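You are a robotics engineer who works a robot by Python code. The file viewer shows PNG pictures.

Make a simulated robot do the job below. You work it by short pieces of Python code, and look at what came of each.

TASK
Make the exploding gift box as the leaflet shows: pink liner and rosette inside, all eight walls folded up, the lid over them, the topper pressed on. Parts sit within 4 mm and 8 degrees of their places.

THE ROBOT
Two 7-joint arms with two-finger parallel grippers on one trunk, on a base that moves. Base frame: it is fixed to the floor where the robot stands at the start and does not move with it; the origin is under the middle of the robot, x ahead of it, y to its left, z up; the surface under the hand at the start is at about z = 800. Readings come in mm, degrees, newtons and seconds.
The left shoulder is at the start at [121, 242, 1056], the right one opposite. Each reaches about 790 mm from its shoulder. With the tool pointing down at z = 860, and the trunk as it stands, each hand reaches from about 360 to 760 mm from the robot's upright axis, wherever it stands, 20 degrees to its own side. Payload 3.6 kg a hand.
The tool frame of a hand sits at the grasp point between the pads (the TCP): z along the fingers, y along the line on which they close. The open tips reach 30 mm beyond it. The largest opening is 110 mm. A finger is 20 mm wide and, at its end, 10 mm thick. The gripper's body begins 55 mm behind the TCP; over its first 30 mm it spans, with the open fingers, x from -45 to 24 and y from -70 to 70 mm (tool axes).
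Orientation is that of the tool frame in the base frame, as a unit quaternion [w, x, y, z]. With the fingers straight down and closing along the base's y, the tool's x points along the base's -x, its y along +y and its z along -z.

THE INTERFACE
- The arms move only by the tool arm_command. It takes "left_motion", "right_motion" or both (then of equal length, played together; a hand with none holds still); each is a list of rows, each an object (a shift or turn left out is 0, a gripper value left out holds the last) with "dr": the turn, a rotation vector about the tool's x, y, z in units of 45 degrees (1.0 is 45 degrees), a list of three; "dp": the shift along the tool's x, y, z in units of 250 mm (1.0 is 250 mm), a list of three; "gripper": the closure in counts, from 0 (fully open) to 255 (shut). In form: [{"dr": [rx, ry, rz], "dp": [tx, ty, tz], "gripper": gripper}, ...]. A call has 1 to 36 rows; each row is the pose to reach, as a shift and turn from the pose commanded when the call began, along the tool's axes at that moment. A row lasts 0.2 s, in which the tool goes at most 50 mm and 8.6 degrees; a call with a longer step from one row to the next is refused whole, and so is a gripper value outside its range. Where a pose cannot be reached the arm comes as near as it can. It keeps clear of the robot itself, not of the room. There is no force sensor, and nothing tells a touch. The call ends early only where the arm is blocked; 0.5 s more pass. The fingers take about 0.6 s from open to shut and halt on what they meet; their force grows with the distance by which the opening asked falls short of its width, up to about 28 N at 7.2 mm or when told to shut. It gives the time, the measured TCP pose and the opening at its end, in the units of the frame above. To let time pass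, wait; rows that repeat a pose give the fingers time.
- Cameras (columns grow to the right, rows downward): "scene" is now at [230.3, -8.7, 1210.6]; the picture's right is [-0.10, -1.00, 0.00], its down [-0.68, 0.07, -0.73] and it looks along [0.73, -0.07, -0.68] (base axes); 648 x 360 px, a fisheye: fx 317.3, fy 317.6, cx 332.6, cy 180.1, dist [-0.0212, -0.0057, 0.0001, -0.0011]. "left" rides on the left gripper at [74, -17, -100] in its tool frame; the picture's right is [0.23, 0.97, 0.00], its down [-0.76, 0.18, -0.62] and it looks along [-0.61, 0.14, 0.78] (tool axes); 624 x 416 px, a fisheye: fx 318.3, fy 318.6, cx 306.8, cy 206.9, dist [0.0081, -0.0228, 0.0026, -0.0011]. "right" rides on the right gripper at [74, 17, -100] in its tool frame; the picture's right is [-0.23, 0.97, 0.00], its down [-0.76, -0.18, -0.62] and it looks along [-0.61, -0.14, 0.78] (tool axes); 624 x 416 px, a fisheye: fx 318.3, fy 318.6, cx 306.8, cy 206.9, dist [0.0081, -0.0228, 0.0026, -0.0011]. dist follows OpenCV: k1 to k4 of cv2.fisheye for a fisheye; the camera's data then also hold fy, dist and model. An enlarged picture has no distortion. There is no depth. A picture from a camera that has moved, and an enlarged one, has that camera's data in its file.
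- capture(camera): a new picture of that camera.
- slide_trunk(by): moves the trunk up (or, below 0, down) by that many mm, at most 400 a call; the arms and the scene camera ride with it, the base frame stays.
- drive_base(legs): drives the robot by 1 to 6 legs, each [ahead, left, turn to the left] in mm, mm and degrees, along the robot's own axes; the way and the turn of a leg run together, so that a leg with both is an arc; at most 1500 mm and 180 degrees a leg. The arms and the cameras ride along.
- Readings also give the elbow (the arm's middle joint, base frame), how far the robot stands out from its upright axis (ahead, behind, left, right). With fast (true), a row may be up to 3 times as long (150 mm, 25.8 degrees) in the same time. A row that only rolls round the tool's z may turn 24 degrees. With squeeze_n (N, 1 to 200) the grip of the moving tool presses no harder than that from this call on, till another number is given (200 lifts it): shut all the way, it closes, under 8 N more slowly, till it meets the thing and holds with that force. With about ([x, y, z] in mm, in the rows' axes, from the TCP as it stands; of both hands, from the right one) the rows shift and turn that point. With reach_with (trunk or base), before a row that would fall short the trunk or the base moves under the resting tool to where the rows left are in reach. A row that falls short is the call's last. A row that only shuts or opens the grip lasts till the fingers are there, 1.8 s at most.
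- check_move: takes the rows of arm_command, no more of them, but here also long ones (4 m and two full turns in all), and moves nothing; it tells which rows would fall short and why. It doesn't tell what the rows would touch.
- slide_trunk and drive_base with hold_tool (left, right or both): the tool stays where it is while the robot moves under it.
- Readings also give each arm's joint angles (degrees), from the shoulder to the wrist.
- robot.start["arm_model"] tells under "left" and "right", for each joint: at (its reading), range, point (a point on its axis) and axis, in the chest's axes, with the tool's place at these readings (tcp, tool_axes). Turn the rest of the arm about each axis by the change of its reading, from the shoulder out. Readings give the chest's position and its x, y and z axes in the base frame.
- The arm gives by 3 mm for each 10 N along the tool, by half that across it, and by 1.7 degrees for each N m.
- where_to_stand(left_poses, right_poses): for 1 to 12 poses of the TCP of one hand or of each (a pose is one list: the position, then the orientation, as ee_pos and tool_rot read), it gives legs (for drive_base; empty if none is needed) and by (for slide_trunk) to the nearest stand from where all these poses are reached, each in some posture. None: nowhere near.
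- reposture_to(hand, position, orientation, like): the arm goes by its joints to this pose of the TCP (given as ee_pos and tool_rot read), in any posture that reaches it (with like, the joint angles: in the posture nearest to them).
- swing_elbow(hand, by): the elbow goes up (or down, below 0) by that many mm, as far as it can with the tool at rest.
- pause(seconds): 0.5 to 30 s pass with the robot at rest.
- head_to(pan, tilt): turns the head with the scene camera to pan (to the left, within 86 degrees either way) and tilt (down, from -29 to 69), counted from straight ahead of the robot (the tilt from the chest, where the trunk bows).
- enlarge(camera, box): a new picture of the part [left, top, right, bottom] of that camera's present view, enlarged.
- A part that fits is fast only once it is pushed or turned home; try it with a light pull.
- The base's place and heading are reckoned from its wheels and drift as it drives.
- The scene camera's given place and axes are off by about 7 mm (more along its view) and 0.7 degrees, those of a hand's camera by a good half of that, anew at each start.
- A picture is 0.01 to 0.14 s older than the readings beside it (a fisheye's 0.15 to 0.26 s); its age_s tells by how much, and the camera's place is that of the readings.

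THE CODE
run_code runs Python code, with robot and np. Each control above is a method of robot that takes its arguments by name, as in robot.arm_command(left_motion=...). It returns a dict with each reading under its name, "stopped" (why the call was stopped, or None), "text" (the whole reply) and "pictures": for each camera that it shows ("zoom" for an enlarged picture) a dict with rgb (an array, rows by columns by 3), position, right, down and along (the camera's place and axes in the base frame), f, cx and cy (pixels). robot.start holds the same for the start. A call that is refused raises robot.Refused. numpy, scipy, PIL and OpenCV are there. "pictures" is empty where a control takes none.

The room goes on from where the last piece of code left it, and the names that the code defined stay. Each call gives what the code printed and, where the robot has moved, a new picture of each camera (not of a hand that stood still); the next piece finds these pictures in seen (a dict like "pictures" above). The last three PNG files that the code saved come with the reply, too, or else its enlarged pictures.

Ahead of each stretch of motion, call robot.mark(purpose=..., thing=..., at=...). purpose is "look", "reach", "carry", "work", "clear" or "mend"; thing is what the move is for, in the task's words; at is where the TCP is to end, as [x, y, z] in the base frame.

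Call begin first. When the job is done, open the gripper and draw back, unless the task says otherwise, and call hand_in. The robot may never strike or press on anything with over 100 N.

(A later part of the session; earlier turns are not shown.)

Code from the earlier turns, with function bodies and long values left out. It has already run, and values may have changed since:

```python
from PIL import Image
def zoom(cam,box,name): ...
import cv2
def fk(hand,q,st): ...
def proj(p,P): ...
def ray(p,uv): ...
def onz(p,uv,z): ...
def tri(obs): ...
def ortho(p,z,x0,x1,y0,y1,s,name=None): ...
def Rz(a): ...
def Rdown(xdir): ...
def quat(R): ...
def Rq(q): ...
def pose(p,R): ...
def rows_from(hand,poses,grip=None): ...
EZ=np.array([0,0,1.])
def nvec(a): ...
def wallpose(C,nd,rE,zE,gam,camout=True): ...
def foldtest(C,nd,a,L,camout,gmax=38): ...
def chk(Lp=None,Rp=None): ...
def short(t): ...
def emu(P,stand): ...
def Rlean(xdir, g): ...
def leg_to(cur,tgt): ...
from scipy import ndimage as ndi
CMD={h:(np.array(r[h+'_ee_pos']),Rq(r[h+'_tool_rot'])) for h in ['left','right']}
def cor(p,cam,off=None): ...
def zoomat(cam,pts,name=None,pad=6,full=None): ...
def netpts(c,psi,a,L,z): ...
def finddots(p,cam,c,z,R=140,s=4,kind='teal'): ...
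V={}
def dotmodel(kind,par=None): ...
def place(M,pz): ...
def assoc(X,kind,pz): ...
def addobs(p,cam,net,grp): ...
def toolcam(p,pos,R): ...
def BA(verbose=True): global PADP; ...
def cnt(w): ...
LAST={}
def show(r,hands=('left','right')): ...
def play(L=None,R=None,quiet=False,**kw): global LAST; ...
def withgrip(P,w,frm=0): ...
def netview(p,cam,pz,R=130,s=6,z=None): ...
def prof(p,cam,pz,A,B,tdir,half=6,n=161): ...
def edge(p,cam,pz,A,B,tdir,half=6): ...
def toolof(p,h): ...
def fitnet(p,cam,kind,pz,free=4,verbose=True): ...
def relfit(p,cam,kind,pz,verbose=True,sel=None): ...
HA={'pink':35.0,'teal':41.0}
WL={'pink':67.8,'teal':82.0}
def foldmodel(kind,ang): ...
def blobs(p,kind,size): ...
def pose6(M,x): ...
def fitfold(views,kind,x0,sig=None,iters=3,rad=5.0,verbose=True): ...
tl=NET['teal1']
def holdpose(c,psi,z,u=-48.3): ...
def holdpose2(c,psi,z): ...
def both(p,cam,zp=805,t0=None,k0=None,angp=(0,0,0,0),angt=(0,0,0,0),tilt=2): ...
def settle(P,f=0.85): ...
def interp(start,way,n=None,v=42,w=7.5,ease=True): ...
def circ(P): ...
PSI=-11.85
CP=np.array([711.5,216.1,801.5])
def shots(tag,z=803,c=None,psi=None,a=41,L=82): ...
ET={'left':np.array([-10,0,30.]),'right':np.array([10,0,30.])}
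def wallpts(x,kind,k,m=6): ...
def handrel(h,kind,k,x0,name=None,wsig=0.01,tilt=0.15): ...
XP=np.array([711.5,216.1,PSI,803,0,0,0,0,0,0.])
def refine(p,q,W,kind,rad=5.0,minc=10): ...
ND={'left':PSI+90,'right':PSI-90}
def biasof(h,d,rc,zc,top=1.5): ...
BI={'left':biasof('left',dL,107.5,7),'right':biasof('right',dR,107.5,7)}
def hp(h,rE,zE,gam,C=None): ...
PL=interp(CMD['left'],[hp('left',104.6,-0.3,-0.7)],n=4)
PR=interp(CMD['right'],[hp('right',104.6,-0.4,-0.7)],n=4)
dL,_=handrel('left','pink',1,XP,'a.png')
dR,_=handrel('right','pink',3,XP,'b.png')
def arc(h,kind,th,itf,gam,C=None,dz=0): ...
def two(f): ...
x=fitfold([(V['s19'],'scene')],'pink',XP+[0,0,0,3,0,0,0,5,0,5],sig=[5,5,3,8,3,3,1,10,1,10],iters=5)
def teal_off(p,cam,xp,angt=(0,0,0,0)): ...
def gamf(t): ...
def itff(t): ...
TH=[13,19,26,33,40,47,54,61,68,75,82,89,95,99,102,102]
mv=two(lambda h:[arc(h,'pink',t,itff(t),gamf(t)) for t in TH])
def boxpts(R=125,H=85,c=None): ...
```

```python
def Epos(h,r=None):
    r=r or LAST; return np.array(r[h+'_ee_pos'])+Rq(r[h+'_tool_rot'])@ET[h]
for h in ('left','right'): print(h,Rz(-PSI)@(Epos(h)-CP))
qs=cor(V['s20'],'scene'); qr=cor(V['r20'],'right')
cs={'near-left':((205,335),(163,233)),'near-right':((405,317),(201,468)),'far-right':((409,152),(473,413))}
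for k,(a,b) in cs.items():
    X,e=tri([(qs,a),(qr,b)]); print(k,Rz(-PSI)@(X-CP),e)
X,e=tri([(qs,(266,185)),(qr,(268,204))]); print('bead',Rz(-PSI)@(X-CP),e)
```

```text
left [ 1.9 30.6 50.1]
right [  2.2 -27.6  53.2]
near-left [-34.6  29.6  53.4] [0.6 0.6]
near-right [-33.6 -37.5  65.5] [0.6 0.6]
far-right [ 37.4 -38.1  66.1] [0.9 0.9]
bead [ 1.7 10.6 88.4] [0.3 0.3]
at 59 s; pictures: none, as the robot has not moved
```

```python
c0=CP+Rz(PSI)@np.array([1.5,-3.5,59.5])
best=None
for aL,aR in [(62,45),(66,48),(58,50)]:
    x=fitfold([(V['s20'],'scene'),(V['r20'],'right')],'pink',np.r_[c0[0],c0[1],PSI,c0[2],0,-10,0,aL,0,aR],sig=[5,5,3,8,3,5,1,10,1,10],iters=6)
print(Rz(-PSI)@(x[[0,1,3]]-CP))
for k in (1,3):
    n=nvec(90*k); th=np.radians(x[6+k])
    print(k,[(Rz(-PSI)@(pose6(np.array([n*35+(n*np.cos(th)+EZ*np.sin(th))*d]),x)[0]-CP)).round(1).tolist() for d in (0,67.8)])
```

```text
pink pose [712.74, 212.91, -12.07, 861.36, 0.04, -12.57] walls [0.7, 72.6, 0.9, 47.3] n [[14, 14, 16, 16], [9, 6, 12, 14]] med res 0.1 shift [0.5, -1.4, 1.4]
pink pose [712.74, 212.91, -12.07, 861.36, 0.04, -12.57] walls [0.7, 72.6, 0.9, 47.3] n [[14, 14, 16, 16], [9, 6, 12, 14]] med res 0.1 shift [0.5, -1.4, 1.4]
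pink pose [712.74, 212.91, -12.07, 861.36, 0.04, -12.56] walls [0.7, 72.6, 0.9, 47.3] n [[14, 14, 16, 16], [9, 6, 12, 14]] med res 0.1 shift [0.5, -1.4, 1.4]
[ 1.9 -2.9 59.9]
1 [[2.0, 31.3, 52.2], [2.2, 65.1, 111.0]]
3 [[1.7, -37.0, 67.5], [1.6, -71.1, 126.1]]
at 59 s; pictures: none, as the robot has not moved
```

```python
for rE in (62,55,50,45,40,35,30,25,20,15):
    ok=None
    for g in range(0,40,2):
        t=chk([hp('left',max(rE,60),52,35),hp('left',max(rE,70),52,g),hp('left',rE,52,g)],[hp('right',max(rE,60),52,35),hp('right',max(rE,70),52,g),hp('right',rE,52,g)])
        if 'every row' in t: ok=g;break
        last=t
    print(rE,ok,short(last) if ok else '')
p=zoomat('scene',[pose6(np.array([[-35,y,z]]),x)[0] for y in (30,90) for z in (-15,75)],'a.png')
p=zoomat('scene',[pose6(np.array([[-35,y,z]]),x)[0] for y in (-30,-90) for z in (-25,65)],'b.png')
```

```text
62 0 
55 0 
50 0 
45 0 
40 0 
35 4 l:: row 3 (row 3: the arm would meet the other arm; short by 4.0 mm and 0.0 degrees
30 2 l:: row 3 (row 3: the arm would meet the other arm; short by 12.0 mm and 0.0 degrees;r:t: row 3 (row 3: the arm would meet the other arm; short by 10.0 mm and 0.0 degrees
25 4 l:: row 3 (row 3: the arm would meet the other arm; short by 14.0 mm and 0.0 degrees;r:t: row 3 (row 3: the arm would meet the other arm; short by 10.0 mm and 0.0 degrees
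20 6 l:: row 3 (row 3: the arm would meet the other arm; short by 14.0 mm and 0.0 degrees;r:t: row 3 (row 3: the arm would meet the other arm; short by 12.0 mm and 0.0 degrees
15 8 l:: row 3 (row 3: the arm would meet the other arm; short by 18.0 mm and 0.0 degrees;r:t: row 3 (row 3: the arm would meet the other arm; short by 9.0 mm and 0.0 degrees
at 59 s; pictures: scene, a.png, b.png
```

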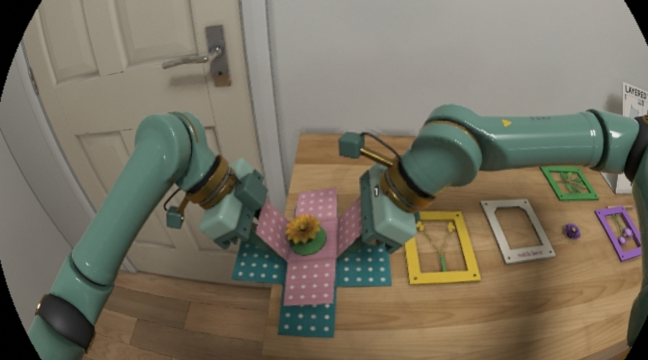

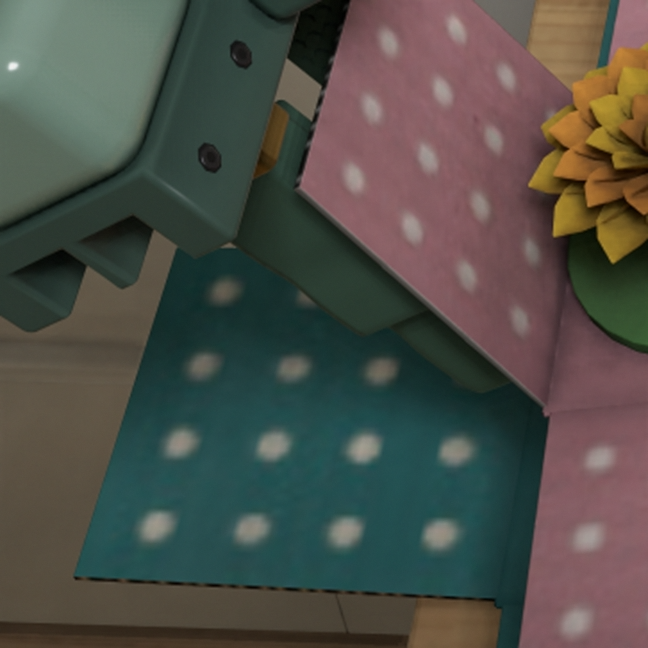

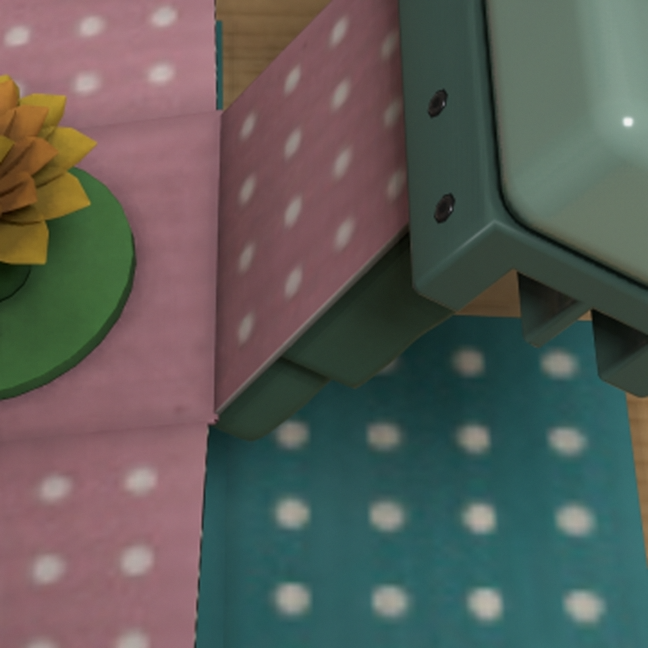

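```python
robot.mark(purpose="mend",thing="pink liner",at=hp('right',50,16,35)[0].tolist())
def f(h):
    dz={'left':2.5,'right':-1.5}[h]
    return [hp(h,r_,z_,35) for r_,z_ in [(25.5,48+dz),(26,38+dz),(26,26+dz),(26,17+dz),(26.5,13.5+dz),(29,13.5+dz),(31.5,13.5+dz),(34,13.5+dz),(36.5,14+dz),(39,14+dz),(42,14+dz),(45,14+dz),(48,15+dz),(49,15+dz)]]
r=play(**two(f))
V['s21']=zoomat('scene',boxpts(110,50),'c.png'); V['l21']=zoomat('left',boxpts(50,40),'a.png'); V['r21']=zoomat('right',boxpts(50,40),'b.png')
```

```text
left t 61.9 pos [727.  288.8 837.7] dev [ 0.  -1.8  1.1] rot dev [-0.04, -0.26, -0.07] w 25.7 q [67.0, 16.0, -46.0, 93.0, 115.0, -114.0, -9.0]
right t 61.9 pos [698.3 144.9 832.5] dev [ 0.2  1.3 -0.9] rot dev [0.01, 0.19, 0.17] w 25.5 q [111.0, 56.0, -109.0, 124.0, -104.0, 48.0, -21.0]
at 62 s; pictures: scene, right, left, c.png, a.png, b.png
```

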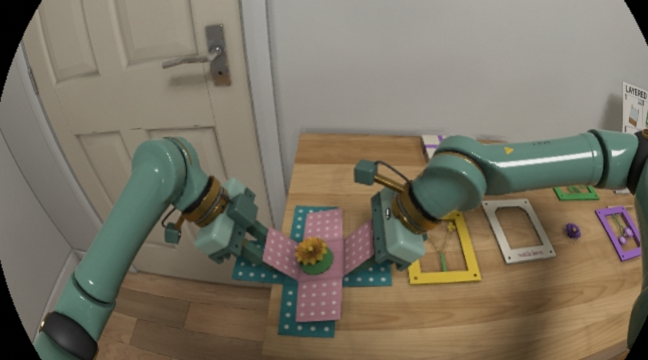

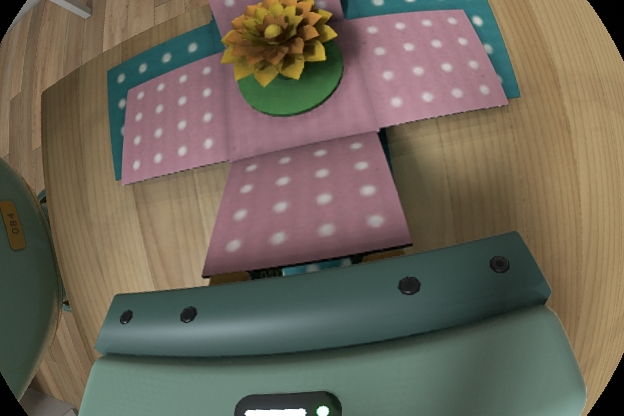

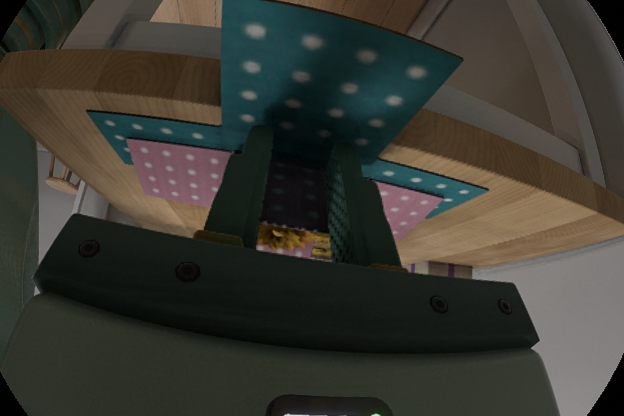

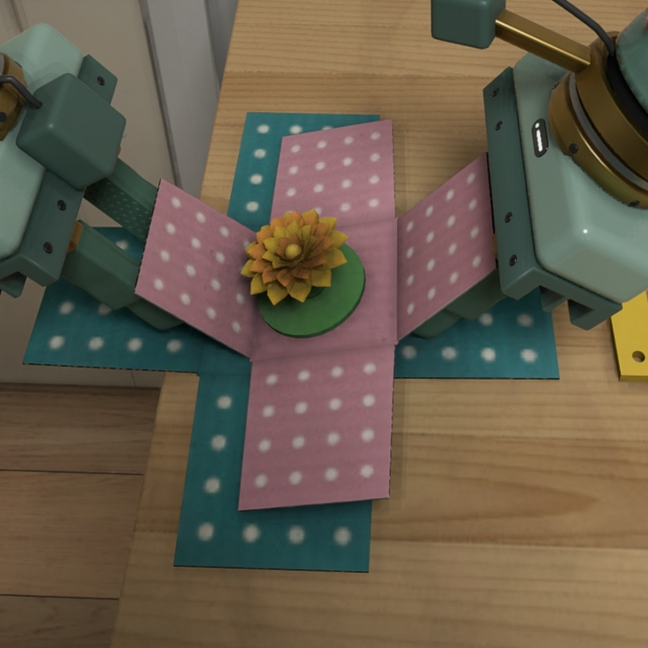

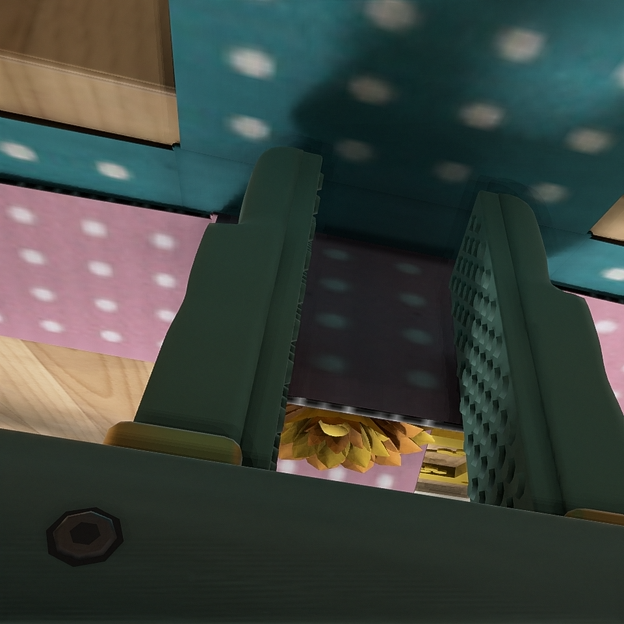

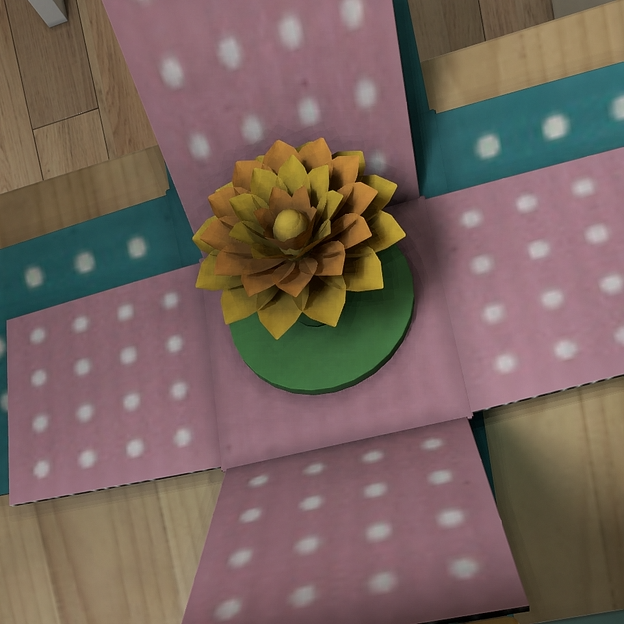

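```python
def rel(X): return (Rz(-PSI)@(np.array(X)-CP)).round(1).tolist()
def wallline(x,kind,k):
    n=nvec(90*k); th=np.radians(x[6+k])
    return [rel(pose6(np.array([n*HA[kind]+(n*np.cos(th)+EZ*np.sin(th))*d]),x)[0]) for d in (0,WL[kind])]
for h in ('left','right'): print(h,rel(Epos(h)))
qs=cor(V['s21'],'scene'); qr=cor(V['r21'],'right')
cs={'near-left':((250,359),(201,263)),'near-right':((395,343),(223,469)),'far-right':((397,218),(471,417))}
Q={}
for k,(a,b) in cs.items():
    X,e=tri([(qs,a),(qr,b)]); print(k,rel(X),e); Q[k]=X
c0=(Q['near-left']+Q['far-right'])/2; dd=Q['near-left']-Q['near-right']; ro=np.degrees(np.arcsin(dd[2]/np.linalg.norm(dd)))
for aL,aR in [(60,45),(55,40)]:
    x=fitfold([(V['s21'],'scene'),(V['r21'],'right')],'pink',np.r_[c0[0],c0[1],PSI,c0[2],0,ro,0,aL,0,aR],sig=[5,5,3,8,3,5,1,10,1,10],iters=6)
print(rel(x[[0,1,3]]),wallline(x,'pink',1),wallline(x,'pink',3))
xt=fitfold([(V['s21'],'scene')],'teal',np.r_[712,218,-12,801.5,0,0,0,0,0,0],sig=[9,9,9,9,.05,.05,.01,.01,.01,.01],rad=6); print(rel(xt[[0,1,3]]))
```

```text
left [0.3, 48.9, 17.4]
right [1.6, -47.0, 12.1]
near-left [-33.9, 19.6, 0.5] [1.1 1.1]
near-right [-34.2, -47.0, 18.6] [1. 1.]
far-right [36.1, -47.6, 17.5] [0.8 0.8]
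pink pose [710.3, 203.35, -11.93, 810.7, 0.08, -15.21] walls [1.0, 62.5, 0.6, 39.3] n [[14, 14, 16, 16], [10, 8, 16, 15]] med res 0.08 shift [-0.6, -1.5, 1.4]
pink pose [710.3, 203.35, -11.93, 810.7, 0.08, -15.21] walls [1.0, 62.5, 0.6, 39.3] n [[14, 14, 16, 16], [10, 8, 16, 15]] med res 0.08 shift [-0.6, -1.5, 1.4]
[1.4, -12.7, 9.2] [[1.5, 21.1, 0.0], [1.6, 67.0, 49.9]] [[1.4, -46.5, 18.4], [1.4, -85.8, 73.6]]
teal pose [712.67, 218.03, -12.04, 801.36, 0.0, 0.02] walls [0.0, -0.0, 0.0, -0.0] n [[4, 7, 7, 6]] med res 0.06 shift []
[0.7, 2.1, -0.1]
at 62 s; pictures: none, as the robot has not moved
```

```python
def tohp(h,pts,n): return interp(CMD[h],[hp(h,*p) for p in pts],n=n)
PR=[hp('right',r_,z_,g_) for r_,z_,g_ in [(53,13,35),(58,13,35),(64,13,34),(71,13,32),(80,14,28),(90,17,22),(100,22,15),(108,28,8),(113,32,3),(114,33,2),(114,33,2)]]
PL=[hp('left',r_,z_,g_) for r_,z_,g_ in [(52,17,35),(55,18,34),(58,20,32),(62,24,28),(66,30,23),(70,37,17),(74,44,11),(77,49,6),(78,52,3),(78,52,2),(78,52,2)]]
r=play(L=PL,R=PR)
V['s22']=zoomat('scene',boxpts(110,50),'c.png'); V['r22']=zoomat('right',boxpts(90,40),'b.png')
c0=CP+Rz(PSI)@np.array([1.4,-14,1.5])
for aL,aR in [(60,38),(55,32)]:
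    x=fitfold([(V['s22'],'scene'),(V['r22'],'right')],'pink',np.r_[c0[0],c0[1],PSI,c0[2],0,0,0,aL,0,aR],sig=[5,5,3,8,3,5,1,10,1,10],iters=6)
print(rel(x[[0,1,3]]),wallline(x,'pink',1),wallline(x,'pink',3))
```

```text
left t 64.3 pos [728.7 305.  883.3] dev [-1.3  0.1  1.4] rot dev [-0.21, -0.1, 0.32] w 25.7 q [93.0, 13.0, -70.0, 92.0, 127.0, -133.0, 17.0]
right t 64.3 pos [686.3  94.6 862.7] dev [-1.4  0.6 -0.9] rot dev [0.03, -0.04, -0.01] w 25.5 q [129.0, 44.0, -118.0, 121.0, -106.0, 83.0, -26.0]
pink pose [710.63, 201.76, -11.75, 801.06, -0.33, 0.33] walls [0.0, 58.9, 0.0, 36.1] n [[16, 16, 16, 16], [0, 0, 0, 16]] med res 0.07 shift [-0.2, -1.5, 1.1]
pink pose [710.63, 201.76, -11.75, 801.06, -0.33, 0.33] walls [0.0, 58.9, 0.0, 36.1] n [[16, 16, 16, 16], [0, 0, 0, 16]] med res 0.07 shift [-0.2, -1.5, 1.1]
[2.1, -14.2, -0.4] [[2.0, 20.8, -0.2], [1.6, 55.5, 58.0]] [[2.2, -49.2, -0.6], [2.0, -104.2, 39.0]]
at 64 s; pictures: scene, right, left, c.png, b.png
```

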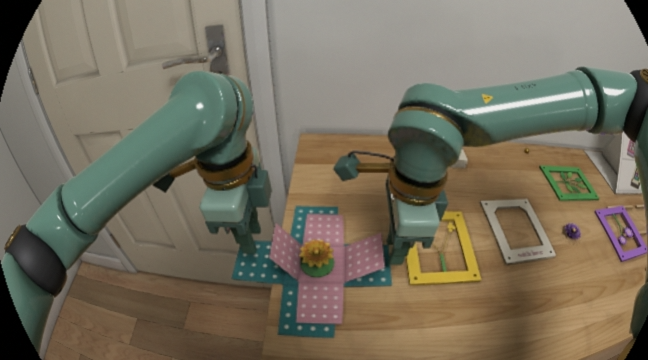

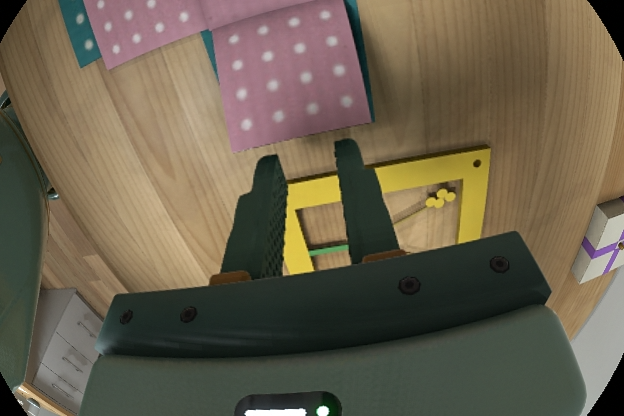

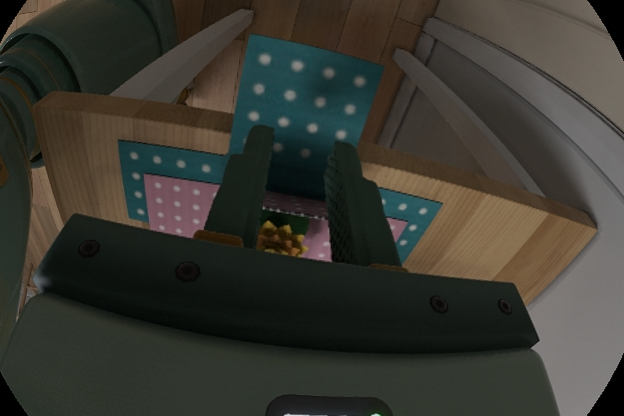

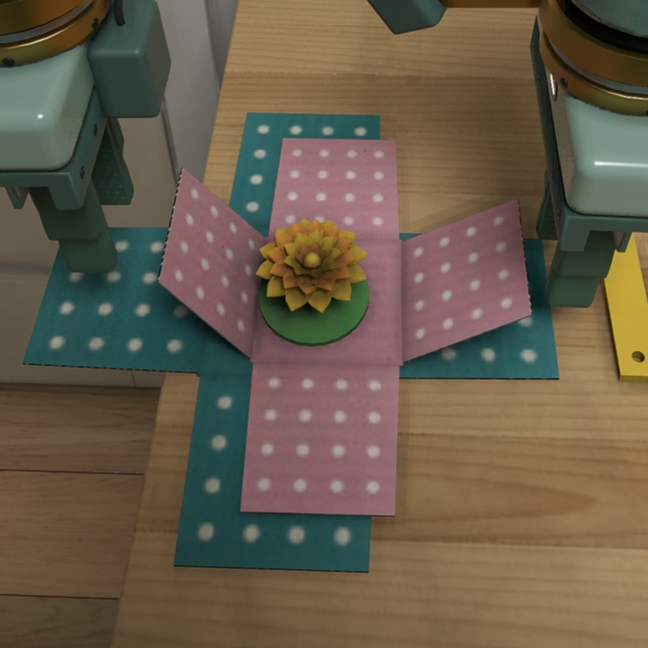

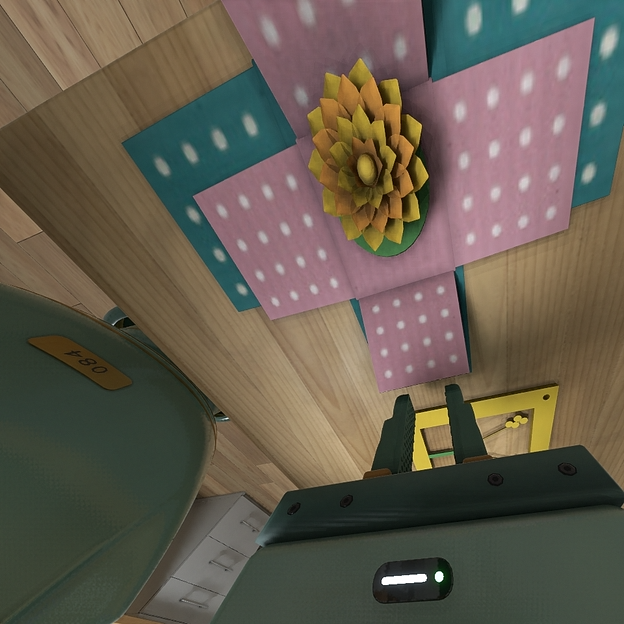

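```python
CP=CP+nvec(PSI+90)*2.0
def ep(h,kind,th,gam,s,C=None,dr=0):
    t=np.radians(th);g=np.radians(gam);a=HA[kind];L=WL[kind]
    rt=a+L*np.cos(t)+0.9*np.sin(t); zt=0.75+L*np.sin(t)-0.75*np.cos(t)
    if th+gam<90: r_,z_=rt-s*np.sin(g),zt-s*np.cos(g)
    else: r_,z_=rt-s*np.cos(t),zt-s*np.sin(t)
    return hp(h,r_+dr,z_,gam,C)
def gam2(t): return float(np.interp(t,[0,58,65,72,80,86,95,108,120],[-0.7,-0.7,2.5,6,10,14,19,25,30]))
PR=[ep('right','pink',36,1,3.5,dr=d) for d in (18,13,8,4,1)]
PL=[ep('left','pink',59,1,3.5,dr=d) for d in (6,4,3,2,1)]
robot.mark(purpose="work",thing="pink walls",at=ep('right','pink',108,25,10)[0].tolist())
for tL,tR,sL,sR in [(63,41,3.7,3.7),(68,46,4,4),(71,52,4,4.3),(73,59,4.3,4.6),(75,66,4.6,5),(77,73,5,5.3),(80,79,5.5,5.6),(82,82,6,6),(82,82,6,6)]:
    g=gam2((tL+tR)/2); PL.append(ep('left','pink',tL,g,sL)); PR.append(ep('right','pink',tR,g,sR))
print(chk(PL,PR))
r=play(L=PL,R=PR)
def state(kind,ang,tag,c=None,cams=('scene','right'),ws=8,R=110,H=70,z=None):
    c=CP if c is None else c; vs=[]
    for cam,nm in zip(cams,('c.png','b.png','a.png')):
        V[cam[0]+tag]=zoomat(cam,boxpts(R if cam=='scene' else 55,H),nm); vs.append((V[cam[0]+tag],cam))
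    z=(803 if kind=='pink' else 801.5) if z is None else z
    x=fitfold(vs,kind,np.r_[c[0],c[1],PSI,z,0,0,ang],sig=[5,5,3,2,1,1]+[ws if a else 0.5 for a in ang],iters=6)
    print('centre',rel(x[[0,1,3]])); return x
x=state('pink',[0,82,0,82],'23'); xt=teal_off(V['s23'],'scene',x)
```

```text
every row is in reach
left t 67.1 pos [725.  276.8 891. ] dev [ 0.5 -1.8  1.4] rot dev [0.18, 0.2, 0.08] w 25.7 q [88.0, 12.0, -64.0, 91.0, 125.0, -129.0, 14.0]
right t 67.1 pos [700.4 158.5 890.7] dev [-1.  -0.9  0.4] rot dev [-0.21, 0.21, 0.12] w 25.5 q [125.0, 39.0, -109.0, 116.0, -102.0, 78.0, -22.0]
pink pose [712.84, 218.86, -11.63, 803.9, 0.46, -0.26] walls [0.5, 85.0, -0.0, 79.4] n [[12, 0, 12, 1], [10, 8, 12, 3]] med res 0.11 shift [1.0, 1.0, 0.8]
centre [0.7, 1.0, 2.4]
teal pose [713.05, 219.15, -12.07, 801.37, 0.05, 0.03] walls [-0.0, -0.0, 0.0, -0.0] n [[7, 11, 7, 3]] med res 0.06 shift []
pink in teal frame [-0.15, -0.32, 2.53] 0.43
at 67 s; pictures: scene, right, left, c.png, b.png
```

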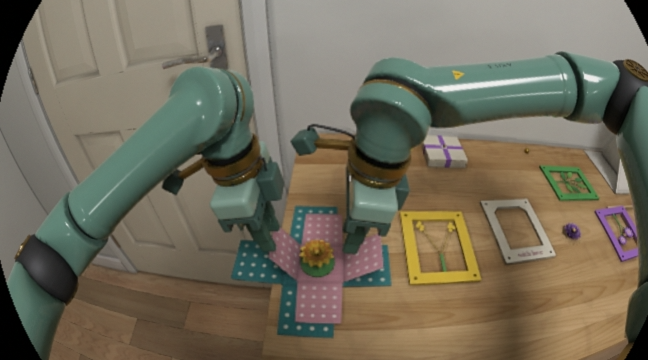

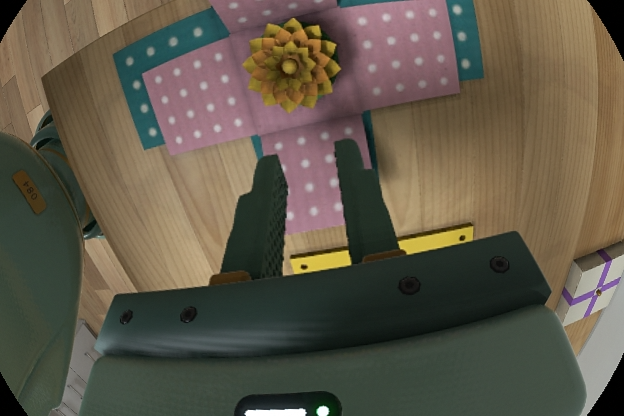

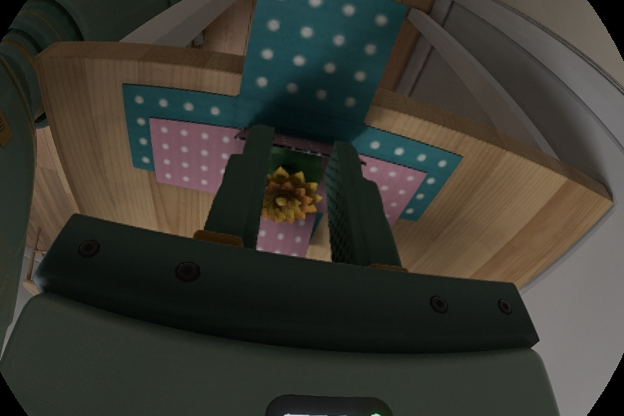

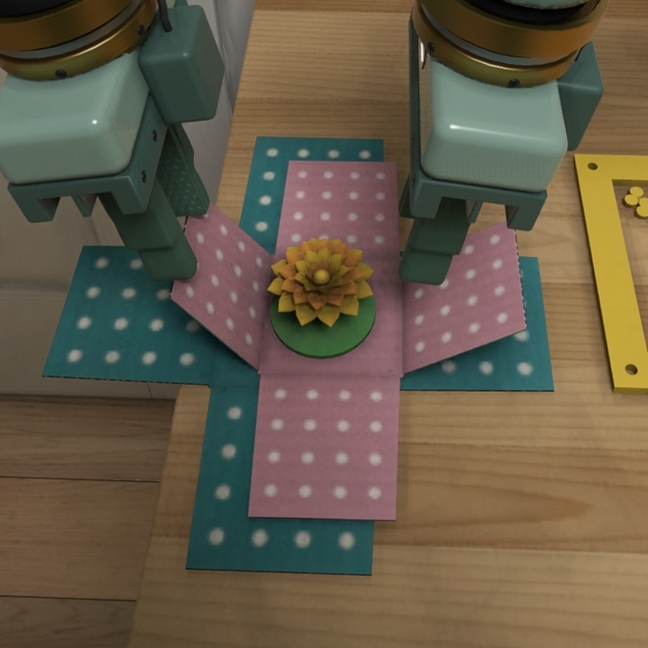

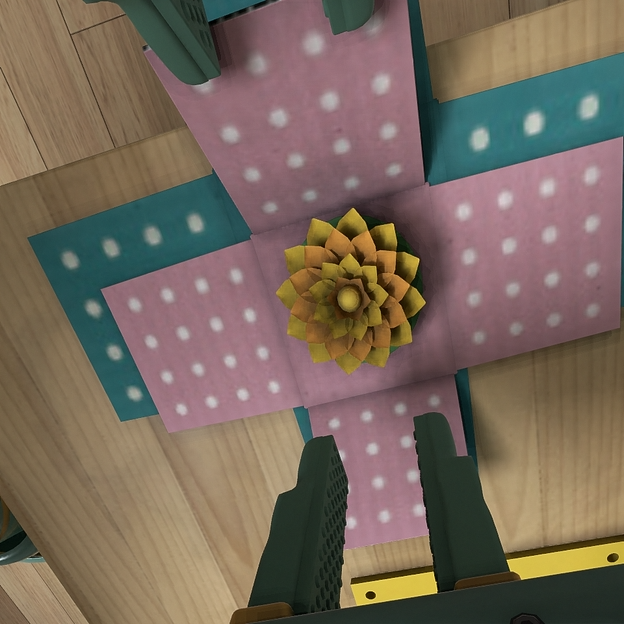

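```python
def overlay(p,cam,x,kind,name):
    im=p['rgb'].copy()
    for u,v in proj(cor(p,cam),pose6(foldmodel(kind,x[6:]),x)):
        if abs(u)<5000 and abs(v)<5000: cv2.circle(im,(int(round(u)),int(round(v))),2,(255,0,0),-1)
    Image.fromarray(im).save(name)
c0=CP+Rz(PSI)@np.array([1.4,-15,1.5])
x=fitfold([(V['s23'],'scene'),(V['r23'],'right')],'pink',np.r_[c0[0],c0[1],PSI,803,0,0,0,58,0,36],sig=[5,5,3,2,1,1,1,10,1,10],iters=6)
print(rel(x[[0,1,3]]),wallline(x,'pink',1),wallline(x,'pink',3)); xt=teal_off(V['s23'],'scene',x)
for h in ('left','right'): print(h,rel(Epos(h)),BI[h])
overlay(V['s23'],'scene',x,'pink','a.png')
print([np.round(rel(p[0]+BI['right']+p[1]@ET['right']),1).tolist() for p in PR])
print([np.round(rel(p[0]+BI['left']+p[1]@ET['left']),1).tolist() for p in PL])
V['l23']=zoomat('left',[Epos('left')+[dx,dy,dz] for dx in (-35,35) for dy in (-25,25) for dz in (-15,10)],'b.png')
```

```text
pink pose [710.52, 203.92, -11.67, 802.13, 0.27, 0.13] walls [1.3, 60.2, 0.9, 35.5] n [[15, 15, 16, 14], [16, 14, 16, 11]] med res 0.13 shift [0.3, 1.0, 1.7]
[1.5, -14.1, 0.6] [[1.4, 20.9, 0.7], [1.6, 54.5, 59.6]] [[1.6, -49.1, 0.5], [2.0, -104.4, 39.8]]
teal pose [709.44, 201.05, -12.1, 800.85, -0.03, 0.01] walls [0.0, 0.0, -0.0, 0.0] n [[3, 7, 3, 3]] med res 0.06 shift []
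pink in teal frame [0.45, 3.03, 1.28] 0.43
left [0.7, 44.5, 62.0] [-0.2 -1.7  1.2]
right [0.9, -45.1, 61.7] [-1.9 -0.3  0.5]
[[0.0, -108.3, 36.5], [0.0, -103.3, 36.5], [0.0, -98.3, 36.5], [-0.0, -94.3, 36.5], [0.0, -91.3, 36.5], [0.0, -86.8, 41.0], [-0.0, -82.8, 45.0], [0.0, -77.4, 49.4], [-0.0, -70.5, 53.9], [0.0, -62.9, 57.4], [0.0, -55.0, 60.1], [0.0, -47.9, 61.6], [0.0, -44.5, 61.8], [0.0, -44.5, 61.8]]
[[-0.0, 76.6, 55.0], [0.0, 74.6, 55.0], [0.0, 73.6, 55.0], [0.0, 72.6, 55.0], [-0.0, 71.6, 55.0], [-0.0, 66.6, 57.1], [-0.0, 61.3, 59.3], [-0.0, 57.9, 60.6], [0.0, 55.5, 61.1], [-0.0, 53.0, 61.5], [0.0, 50.5, 61.7], [-0.0, 46.7, 62.0], [-0.0, 44.5, 61.8], [-0.0, 44.5, 61.8]]
at 67 s; pictures: a.png, b.png
```

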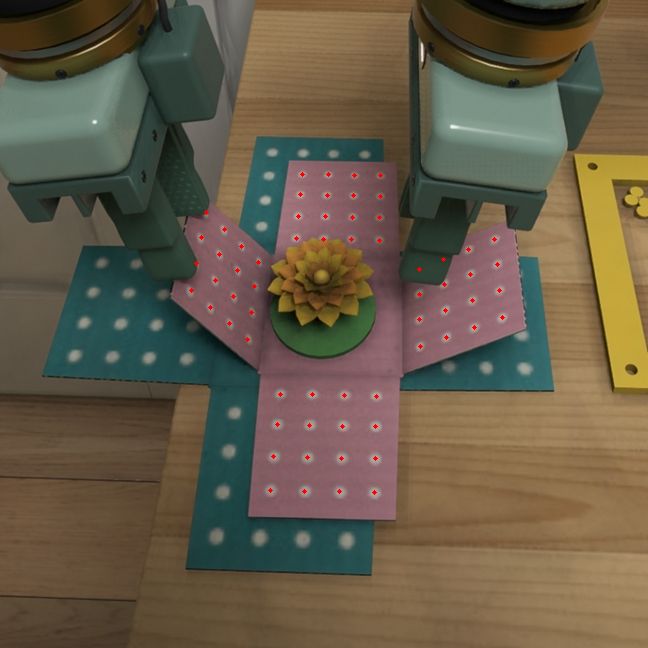

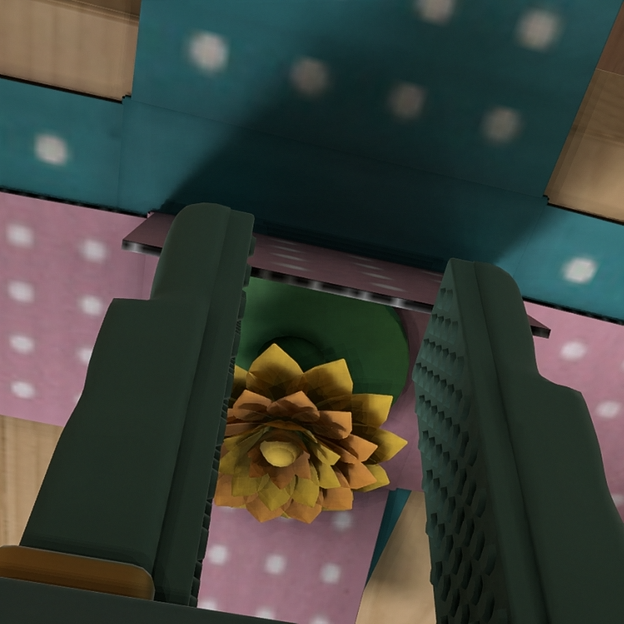

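```python
robot.mark(purpose="mend",thing="pink walls",at=ep('right','pink',62,2,9)[0].tolist())
PR=[hp('right',*a) for a in [(56,62,7),(78,58,3),(100,53,0),(111,46,0),(112,33,0),(108,28.5,0),(101,28.5,0),(95,28.5,0),(90.5,28.5,0)]]
PL=[hp('left',*a) for a in [(46,67,9),(56,68,5),(68,67,1),(75,61,0),(76,52,0),(75,47,0),(73,47,0),(71,47,0),(69.5,47,0)]]
for tL,tR,sL,sR in [(64,40,13,12),(68,45,14,12),(71,50,15,11.5),(72,56,15,10.5),(72,62,15,9.5),(73,67,15,9),(73,67,15,9)]:
    PL.append(ep('left','pink',tL,2,sL)); PR.append(ep('right','pink',tR,np.interp(tR,[45,67],[0,6]),sR))
print(chk(PL,PR))
r=play(L=PL,R=PR)
V['s24']=zoomat('scene',boxpts(110,70),'c.png'); V['r24']=zoomat('right',boxpts(55,70),'b.png')
```

```text
every row is in reach
left t 70.7 pos [727.  283.2 881.4] dev [ 1.3 -1.3  1.1] rot dev [0.04, -0.05, 0.16] w 25.7 q [92.0, 10.0, -70.0, 90.0, 126.0, -133.0, 18.0]
right t 70.7 pos [698.8 144.2 884.9] dev [ 0.3 -1.3  1.2] rot dev [-0.24, -0.25, 0.05] w 25.5 q [128.0, 38.0, -113.0, 116.0, -102.0, 81.0, -23.0]
at 71 s; pictures: scene, right, left, c.png, b.png
```

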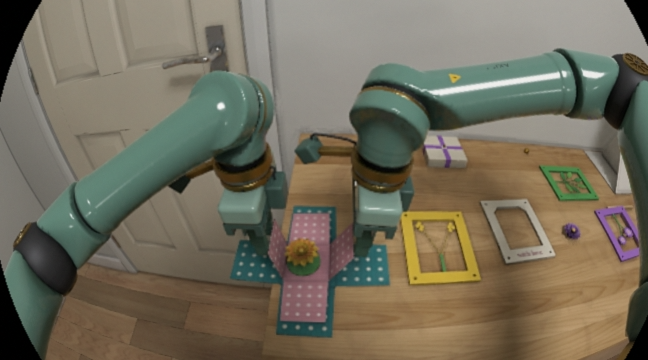

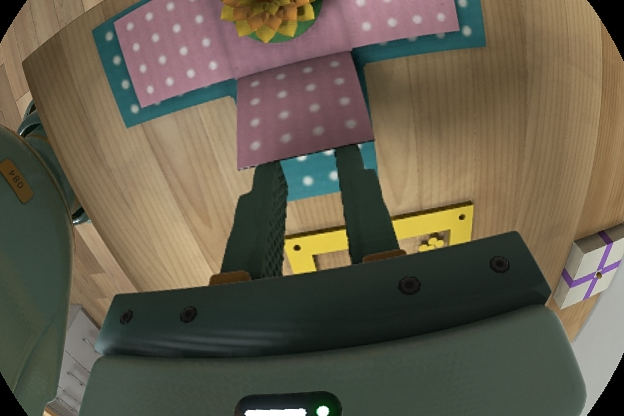

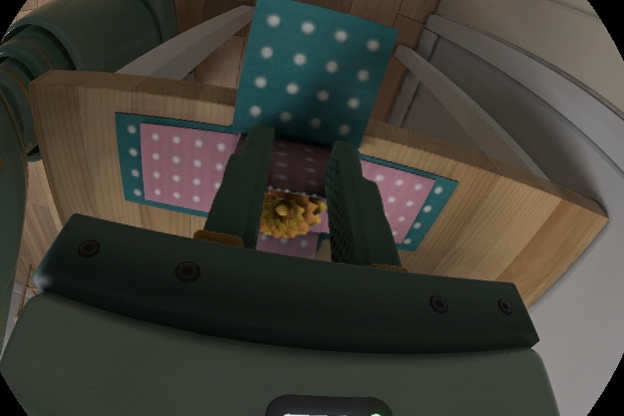

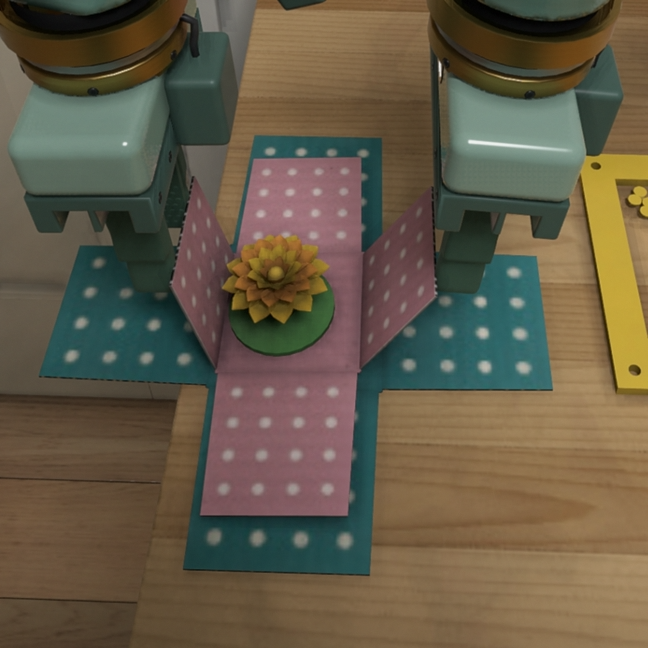

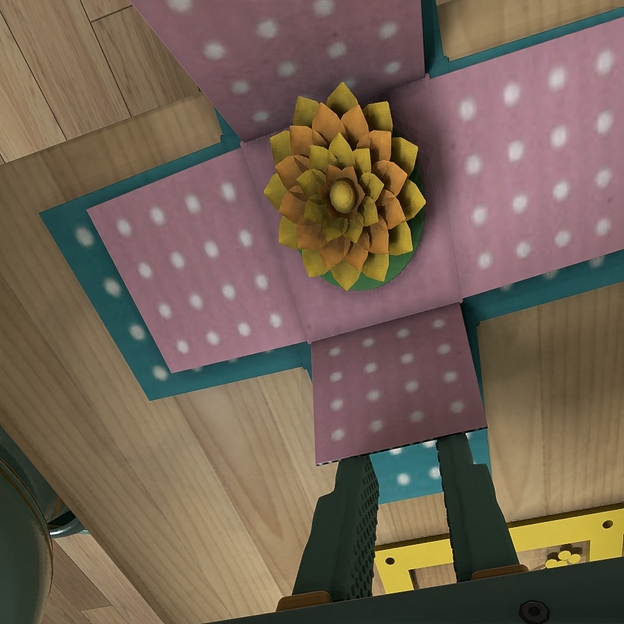

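```python
def dotmap(p,kind,q,c):
    im=p['rgb'].astype(float); g=im[...,0] if kind=='teal' else im[...,1]
    sc=q['f']/max(30,(np.array(c)-q['position'])@q['along'])
    d=ndi.gaussian_filter(g,1.5*sc)-ndi.gaussian_filter(g,4*sc)
    b=np.stack([ndi.gaussian_filter(im[...,i],3*sc) for i in range(3)],-1)
    m=(b[...,1]>b[...,0]*1.15)&(b[...,2]>b[...,0]*1.15) if kind=='teal' else ((b[...,2]>b[...,1]*0.98)&(b[...,0]>b[...,1]*1.06))
    return np.clip(d/np.maximum(ndi.gaussian_filter(g,4*sc),20),-0.1,0.15)*m
def gfit(views,kind,x0,dc=8,dang=20,free=(0,1,2,3),tilt=1.0,verbose=True):
    x=np.array(x0,float); ms=[]
    for p,cam in views:
        q=cor(p,cam); ms.append((q,dotmap(p,kind,q,x[[0,1,3]])))
    def sc(W):
        t=np.zeros(W.shape[:-1])
        for q,m in ms:
            uv=proj(q,W.reshape(-1,3)); t+=ndi.map_coordinates(m,[uv[:,1],uv[:,0]],order=1,cval=0).reshape(t.shape)
        return t
    das=np.arange(-dang,dang+.1,1.0); best=None
    Ms=np.array([foldmodel(kind,[x[6+k]+(d if k in free else 0) for k in range(4)]) for d in das])
    W0=pose6(Ms.reshape(-1,3),x).reshape(len(das),4,16,3)
    for dx in np.arange(-dc,dc+.1,1.5):
        for dy in np.arange(-dc,dc+.1,1.5):
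            s=sc(W0+[dx,dy,0]).sum(2); t=s.max(0).sum()
            if best is None or t>best[0]: best=(t,dx,dy,s.argmax(0))
    x[0]+=best[1];x[1]+=best[2]
    for k in free: x[6+k]+=das[best[3][k]]
    x=fitfold(views,kind,x,sig=[2,2,2,1.5,tilt,tilt]+[3 if k in free else 0.3 for k in range(4)],iters=4,rad=4.5,verbose=verbose)
    if verbose: print('   centre',rel(x[[0,1,3]]),'score',round(best[0],1))
    return x
def X0(kind,ang,c=None): 
    c=CP if c is None else c
    return np.r_[c[0],c[1],PSI,803 if kind=='pink' else 801.5,0,0,ang]
vs=[(V['s24'],'scene'),(V['r24'],'right')]
x=gfit(vs,'pink',X0('pink',[0,76,0,62]),free=(1,3)); xt=gfit(vs,'teal',X0('teal',[0,0,0,0]),free=(),dang=0,tilt=.1)
def pin(x,xt): d=Rz(-xt[2])@(x[[0,1,3]]-xt[[0,1,3]]); print('pink in teal',d.round(2).tolist(),round(x[2]-xt[2],2)); return d
pin(x,xt); print(wallline(x,'pink',1),wallline(x,'pink',3),[rel(Epos(h)) for h in ('left','right')])
```

```text
pink pose [715.35, 224.91, -11.44, 803.62, -0.01, -2.27] walls [0.6, 82.8, 1.0, 58.4] n [[15, 15, 16, 16], [13, 8, 14, 16]] med res 0.1 shift [-0.2, -0.9, 0.7]
   centre [2.0, 7.4, 2.1] score 16.0
teal pose [713.67, 220.91, -11.91, 801.33, 0.06, -0.01] walls [0.1, 0.1, -0.0, 0.1] n [[2, 11, 4, 12], [0, 0, 3, 2]] med res 0.07 shift [-0.0, -0.9, 0.6]
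   centre [1.1, 3.2, -0.2] score 5.6
pink in teal [0.82, 4.26, 2.29] 0.48
[[1.7, 42.4, 0.7], [1.6, 53.6, 67.6]] [[2.2, -27.6, 3.5], [2.4, -60.8, 62.6]] [[1.4, 55.8, 50.3], [2.5, -62.0, 54.6]]
at 71 s; pictures: none, as the robot has not moved
```

```python
CP=CP+nvec(PSI+90)*6.5
robot.mark(purpose="work",thing="pink walls",at=ep('right','pink',108,25,15)[0].tolist())
PL=[];PR=[]
for tL,gL,sL,tR,gR,sR in [(80,7,18,64,6,9),(80,11,20,70,7,9.5),(81,13,21,76,9,10.5),(83,14,20,82,12,12),(88,16,18,88,16,14),(93,19,17,93,19,16),(97,21,17,97,21,17),(100,22,17,100,22,17),(100,22,17,100,22,17)]:
    PL.append(ep('left','pink',tL,gL,sL)); PR.append(ep('right','pink',tR,gR,sR))
print(chk(PL,PR),[rel(P[0][0]+BI[h]+P[0][1]@ET[h]) for h,P in (('left',PL),('right',PR))],[rel(Epos(h)) for h in ('left','right')])
r=play(L=PL,R=PR)
V['s25']=zoomat('scene',boxpts(100,70),'c.png'); V['r25']=zoomat('right',boxpts(45,70),'b.png');V['l25']=zoomat('left',boxpts(45,70),'a.png')
vs=[(V['s25'],'scene'),(V['r25'],'right'),(V['l25'],'left')]
x=gfit(vs,'pink',X0('pink',[0,100,0,100]),free=(1,3),dang=12); xt=gfit(vs,'teal',X0('teal',[0,0,0,0]),free=(),dang=0,tilt=.1); pin(x,xt)
print(wallline(x,'pink',1),wallline(x,'pink',3),[rel(Epos(h)) for h in ('left','right')])
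```

```text
every row is in reach [[0.0, 45.5, 49.5], [0.0, -64.6, 52.4]] [[1.4, 49.3, 50.3], [2.5, -68.5, 54.6]]
left t 72.8 pos [723.6 271.3 876.5] dev [ 0.4 -1.4  1.2] rot dev [0.0, -0.3, 0.08] w 25.7 q [80.0, 13.0, -56.0, 93.0, 120.0, -122.0, 6.0]
right t 72.8 pos [704.7 178.6 876.9] dev [-0.7  0.4  0.9] rot dev [0.05, 0.06, 0.04] w 25.5 q [119.0, 43.0, -107.0, 118.0, -103.0, 66.0, -18.0]
pink pose [715.93, 232.17, -11.69, 802.54, 0.31, -0.51] walls [1.4, 109.6, 0.8, 90.8] n [[16, 2, 16, 4], [12, 6, 16, 3], [5, 12, 12, 3]] med res 0.1 shift [0.2, 0.2, -0.4, -0.0, -0.8, -0.6]
   centre [1.0, 8.1, 1.0] score 14.8
teal pose [713.79, 221.35, -12.02, 801.14, -0.02, -0.07] walls [0.1, -0.1, -0.2, 0.2] n [[7, 9, 0, 3], [0, 7, 4, 4], [1, 1, 0, 0]] med res 0.09 shift [-0.3, 0.0, 0.1, -0.3, -0.8, 0.2]
   centre [1.2, -2.9, -0.4] score 11.5
pink in teal [-0.16, 11.03, 1.41] 0.33
[[0.9, 43.1, 0.7], [1.3, 21.0, 64.8]] [[1.1, -26.9, 1.4], [1.5, -25.3, 69.1]] [[0.7, 27.5, 50.9], [1.0, -26.1, 51.3]]
at 73 s; pictures: scene, right, left, c.png, b.png, a.png
```

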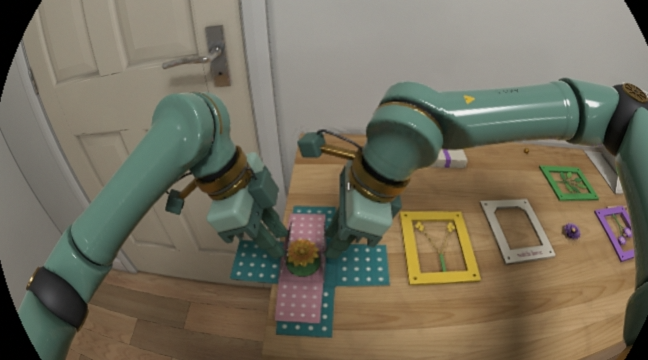

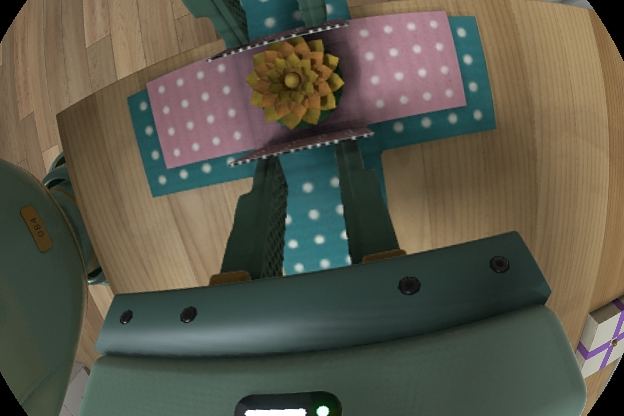

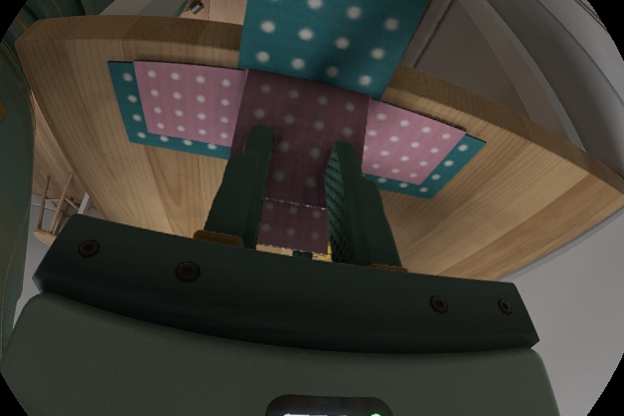

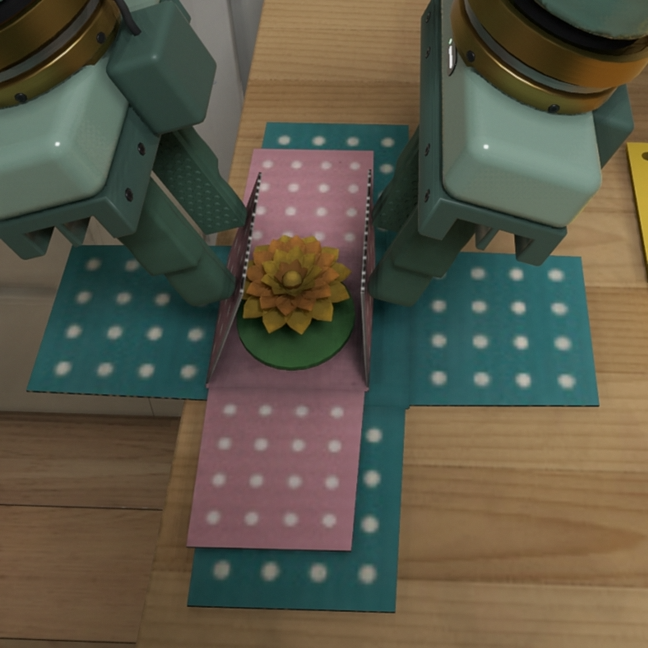

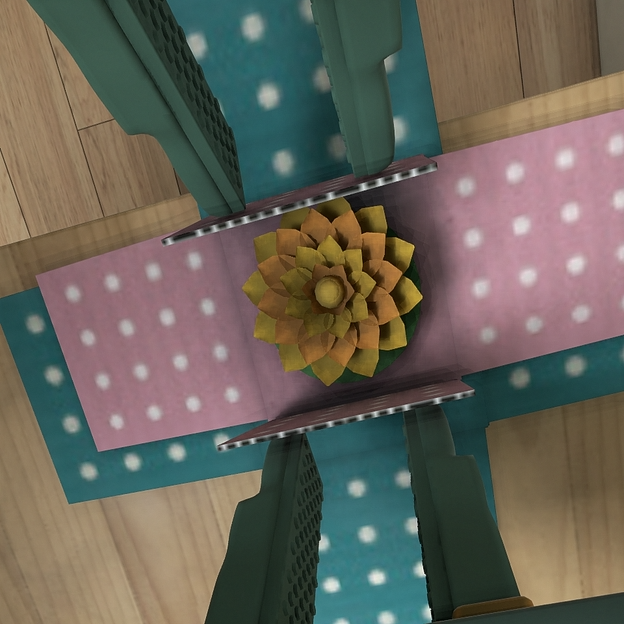

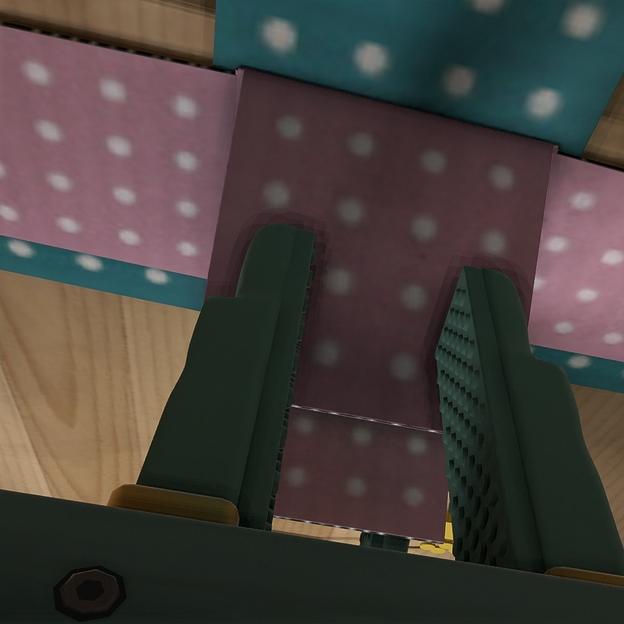

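```python
PL=[hp('left',*a) for a in [(30,44,22),(32.5,36,22),(32,31,22),(30,30,22),(28.3,30,22),(27,30,22),(26.5,30,22),(26.5,30,22)]]
PR=[hp('right',*a) for a in [(27,50.5,22),(27,50.5,22),(27,50.5,22),(26.5,50,22),(26,49.5,23),(25,49,23),(24,48.5,24),(24,48.5,24)]]
print(chk(PL,PR))
r=play(L=PL,R=PR)
def look3(tag,H=70):
    V['s'+tag]=zoomat('scene',boxpts(100,H),'c.png'); V['r'+tag]=zoomat('right',boxpts(45,H),'b.png');V['l'+tag]=zoomat('left',boxpts(45,H),'a.png')
    return [(V['s'+tag],'scene'),(V['r'+tag],'right'),(V['l'+tag],'left')]
vs=look3('26')
x=gfit(vs,'pink',X0('pink',[0,102,0,102]),free=(1,3),dang=12); xt=gfit(vs,'teal',X0('teal',[0,0,0,0],xt),free=(),dang=0,tilt=.1); pin(x,xt)
print(wallline(x,'pink',1),wallline(x,'pink',3),[rel(Epos(h)) for h in ('left','right')])
```

```text
every row is in reach
left t 74.6 pos [723.7 270.  855.2] dev [ 0.6 -2.1  0.8] rot dev [0.16, -0.32, 0.08] w 25.7 q [77.0, 13.0, -56.0, 93.0, 116.0, -122.0, 4.0]
right t 74.6 pos [705.6 179.9 873.5] dev [-0.2 -0.4  0.6] rot dev [-0.02, 0.18, 0.1] w 25.5 q [118.0, 44.0, -106.0, 119.0, -104.0, 64.0, -17.0]
pink pose [714.61, 227.19, -11.63, 803.08, 0.22, -0.43] walls [0.9, 112.2, 0.8, 103.0] n [[12, 7, 16, 9], [12, 7, 15, 7], [3, 10, 12, 0]] med res 0.12 shift [-0.1, -1.2, 0.1, 1.1, 0.5, 0.0]
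   centre [0.8, 3.0, 1.6] score 13.2
teal pose [712.94, 216.96, -11.69, 801.16, 0.09, -0.06] walls [0.3, 0.1, -0.0, 0.0] n [[5, 12, 7, 16], [0, 2, 1, 2], [0, 5, 0, 0]] med res 0.08 shift [-0.7, -1.2, 0.7, 0.5, 0.2, 0.5]
   centre [1.2, -7.4, -0.3] score 10.5
pink in teal [-0.43, 10.35, 1.92] 0.06
[[0.6, 38.0, 1.3], [1.0, 12.8, 64.3]] [[0.9, -32.0, 1.8], [1.1, -16.3, 67.8]] [[1.0, 26.3, 29.6], [1.6, -23.8, 48.6]]
at 75 s; pictures: scene, right, left, c.png, b.png, a.png
```

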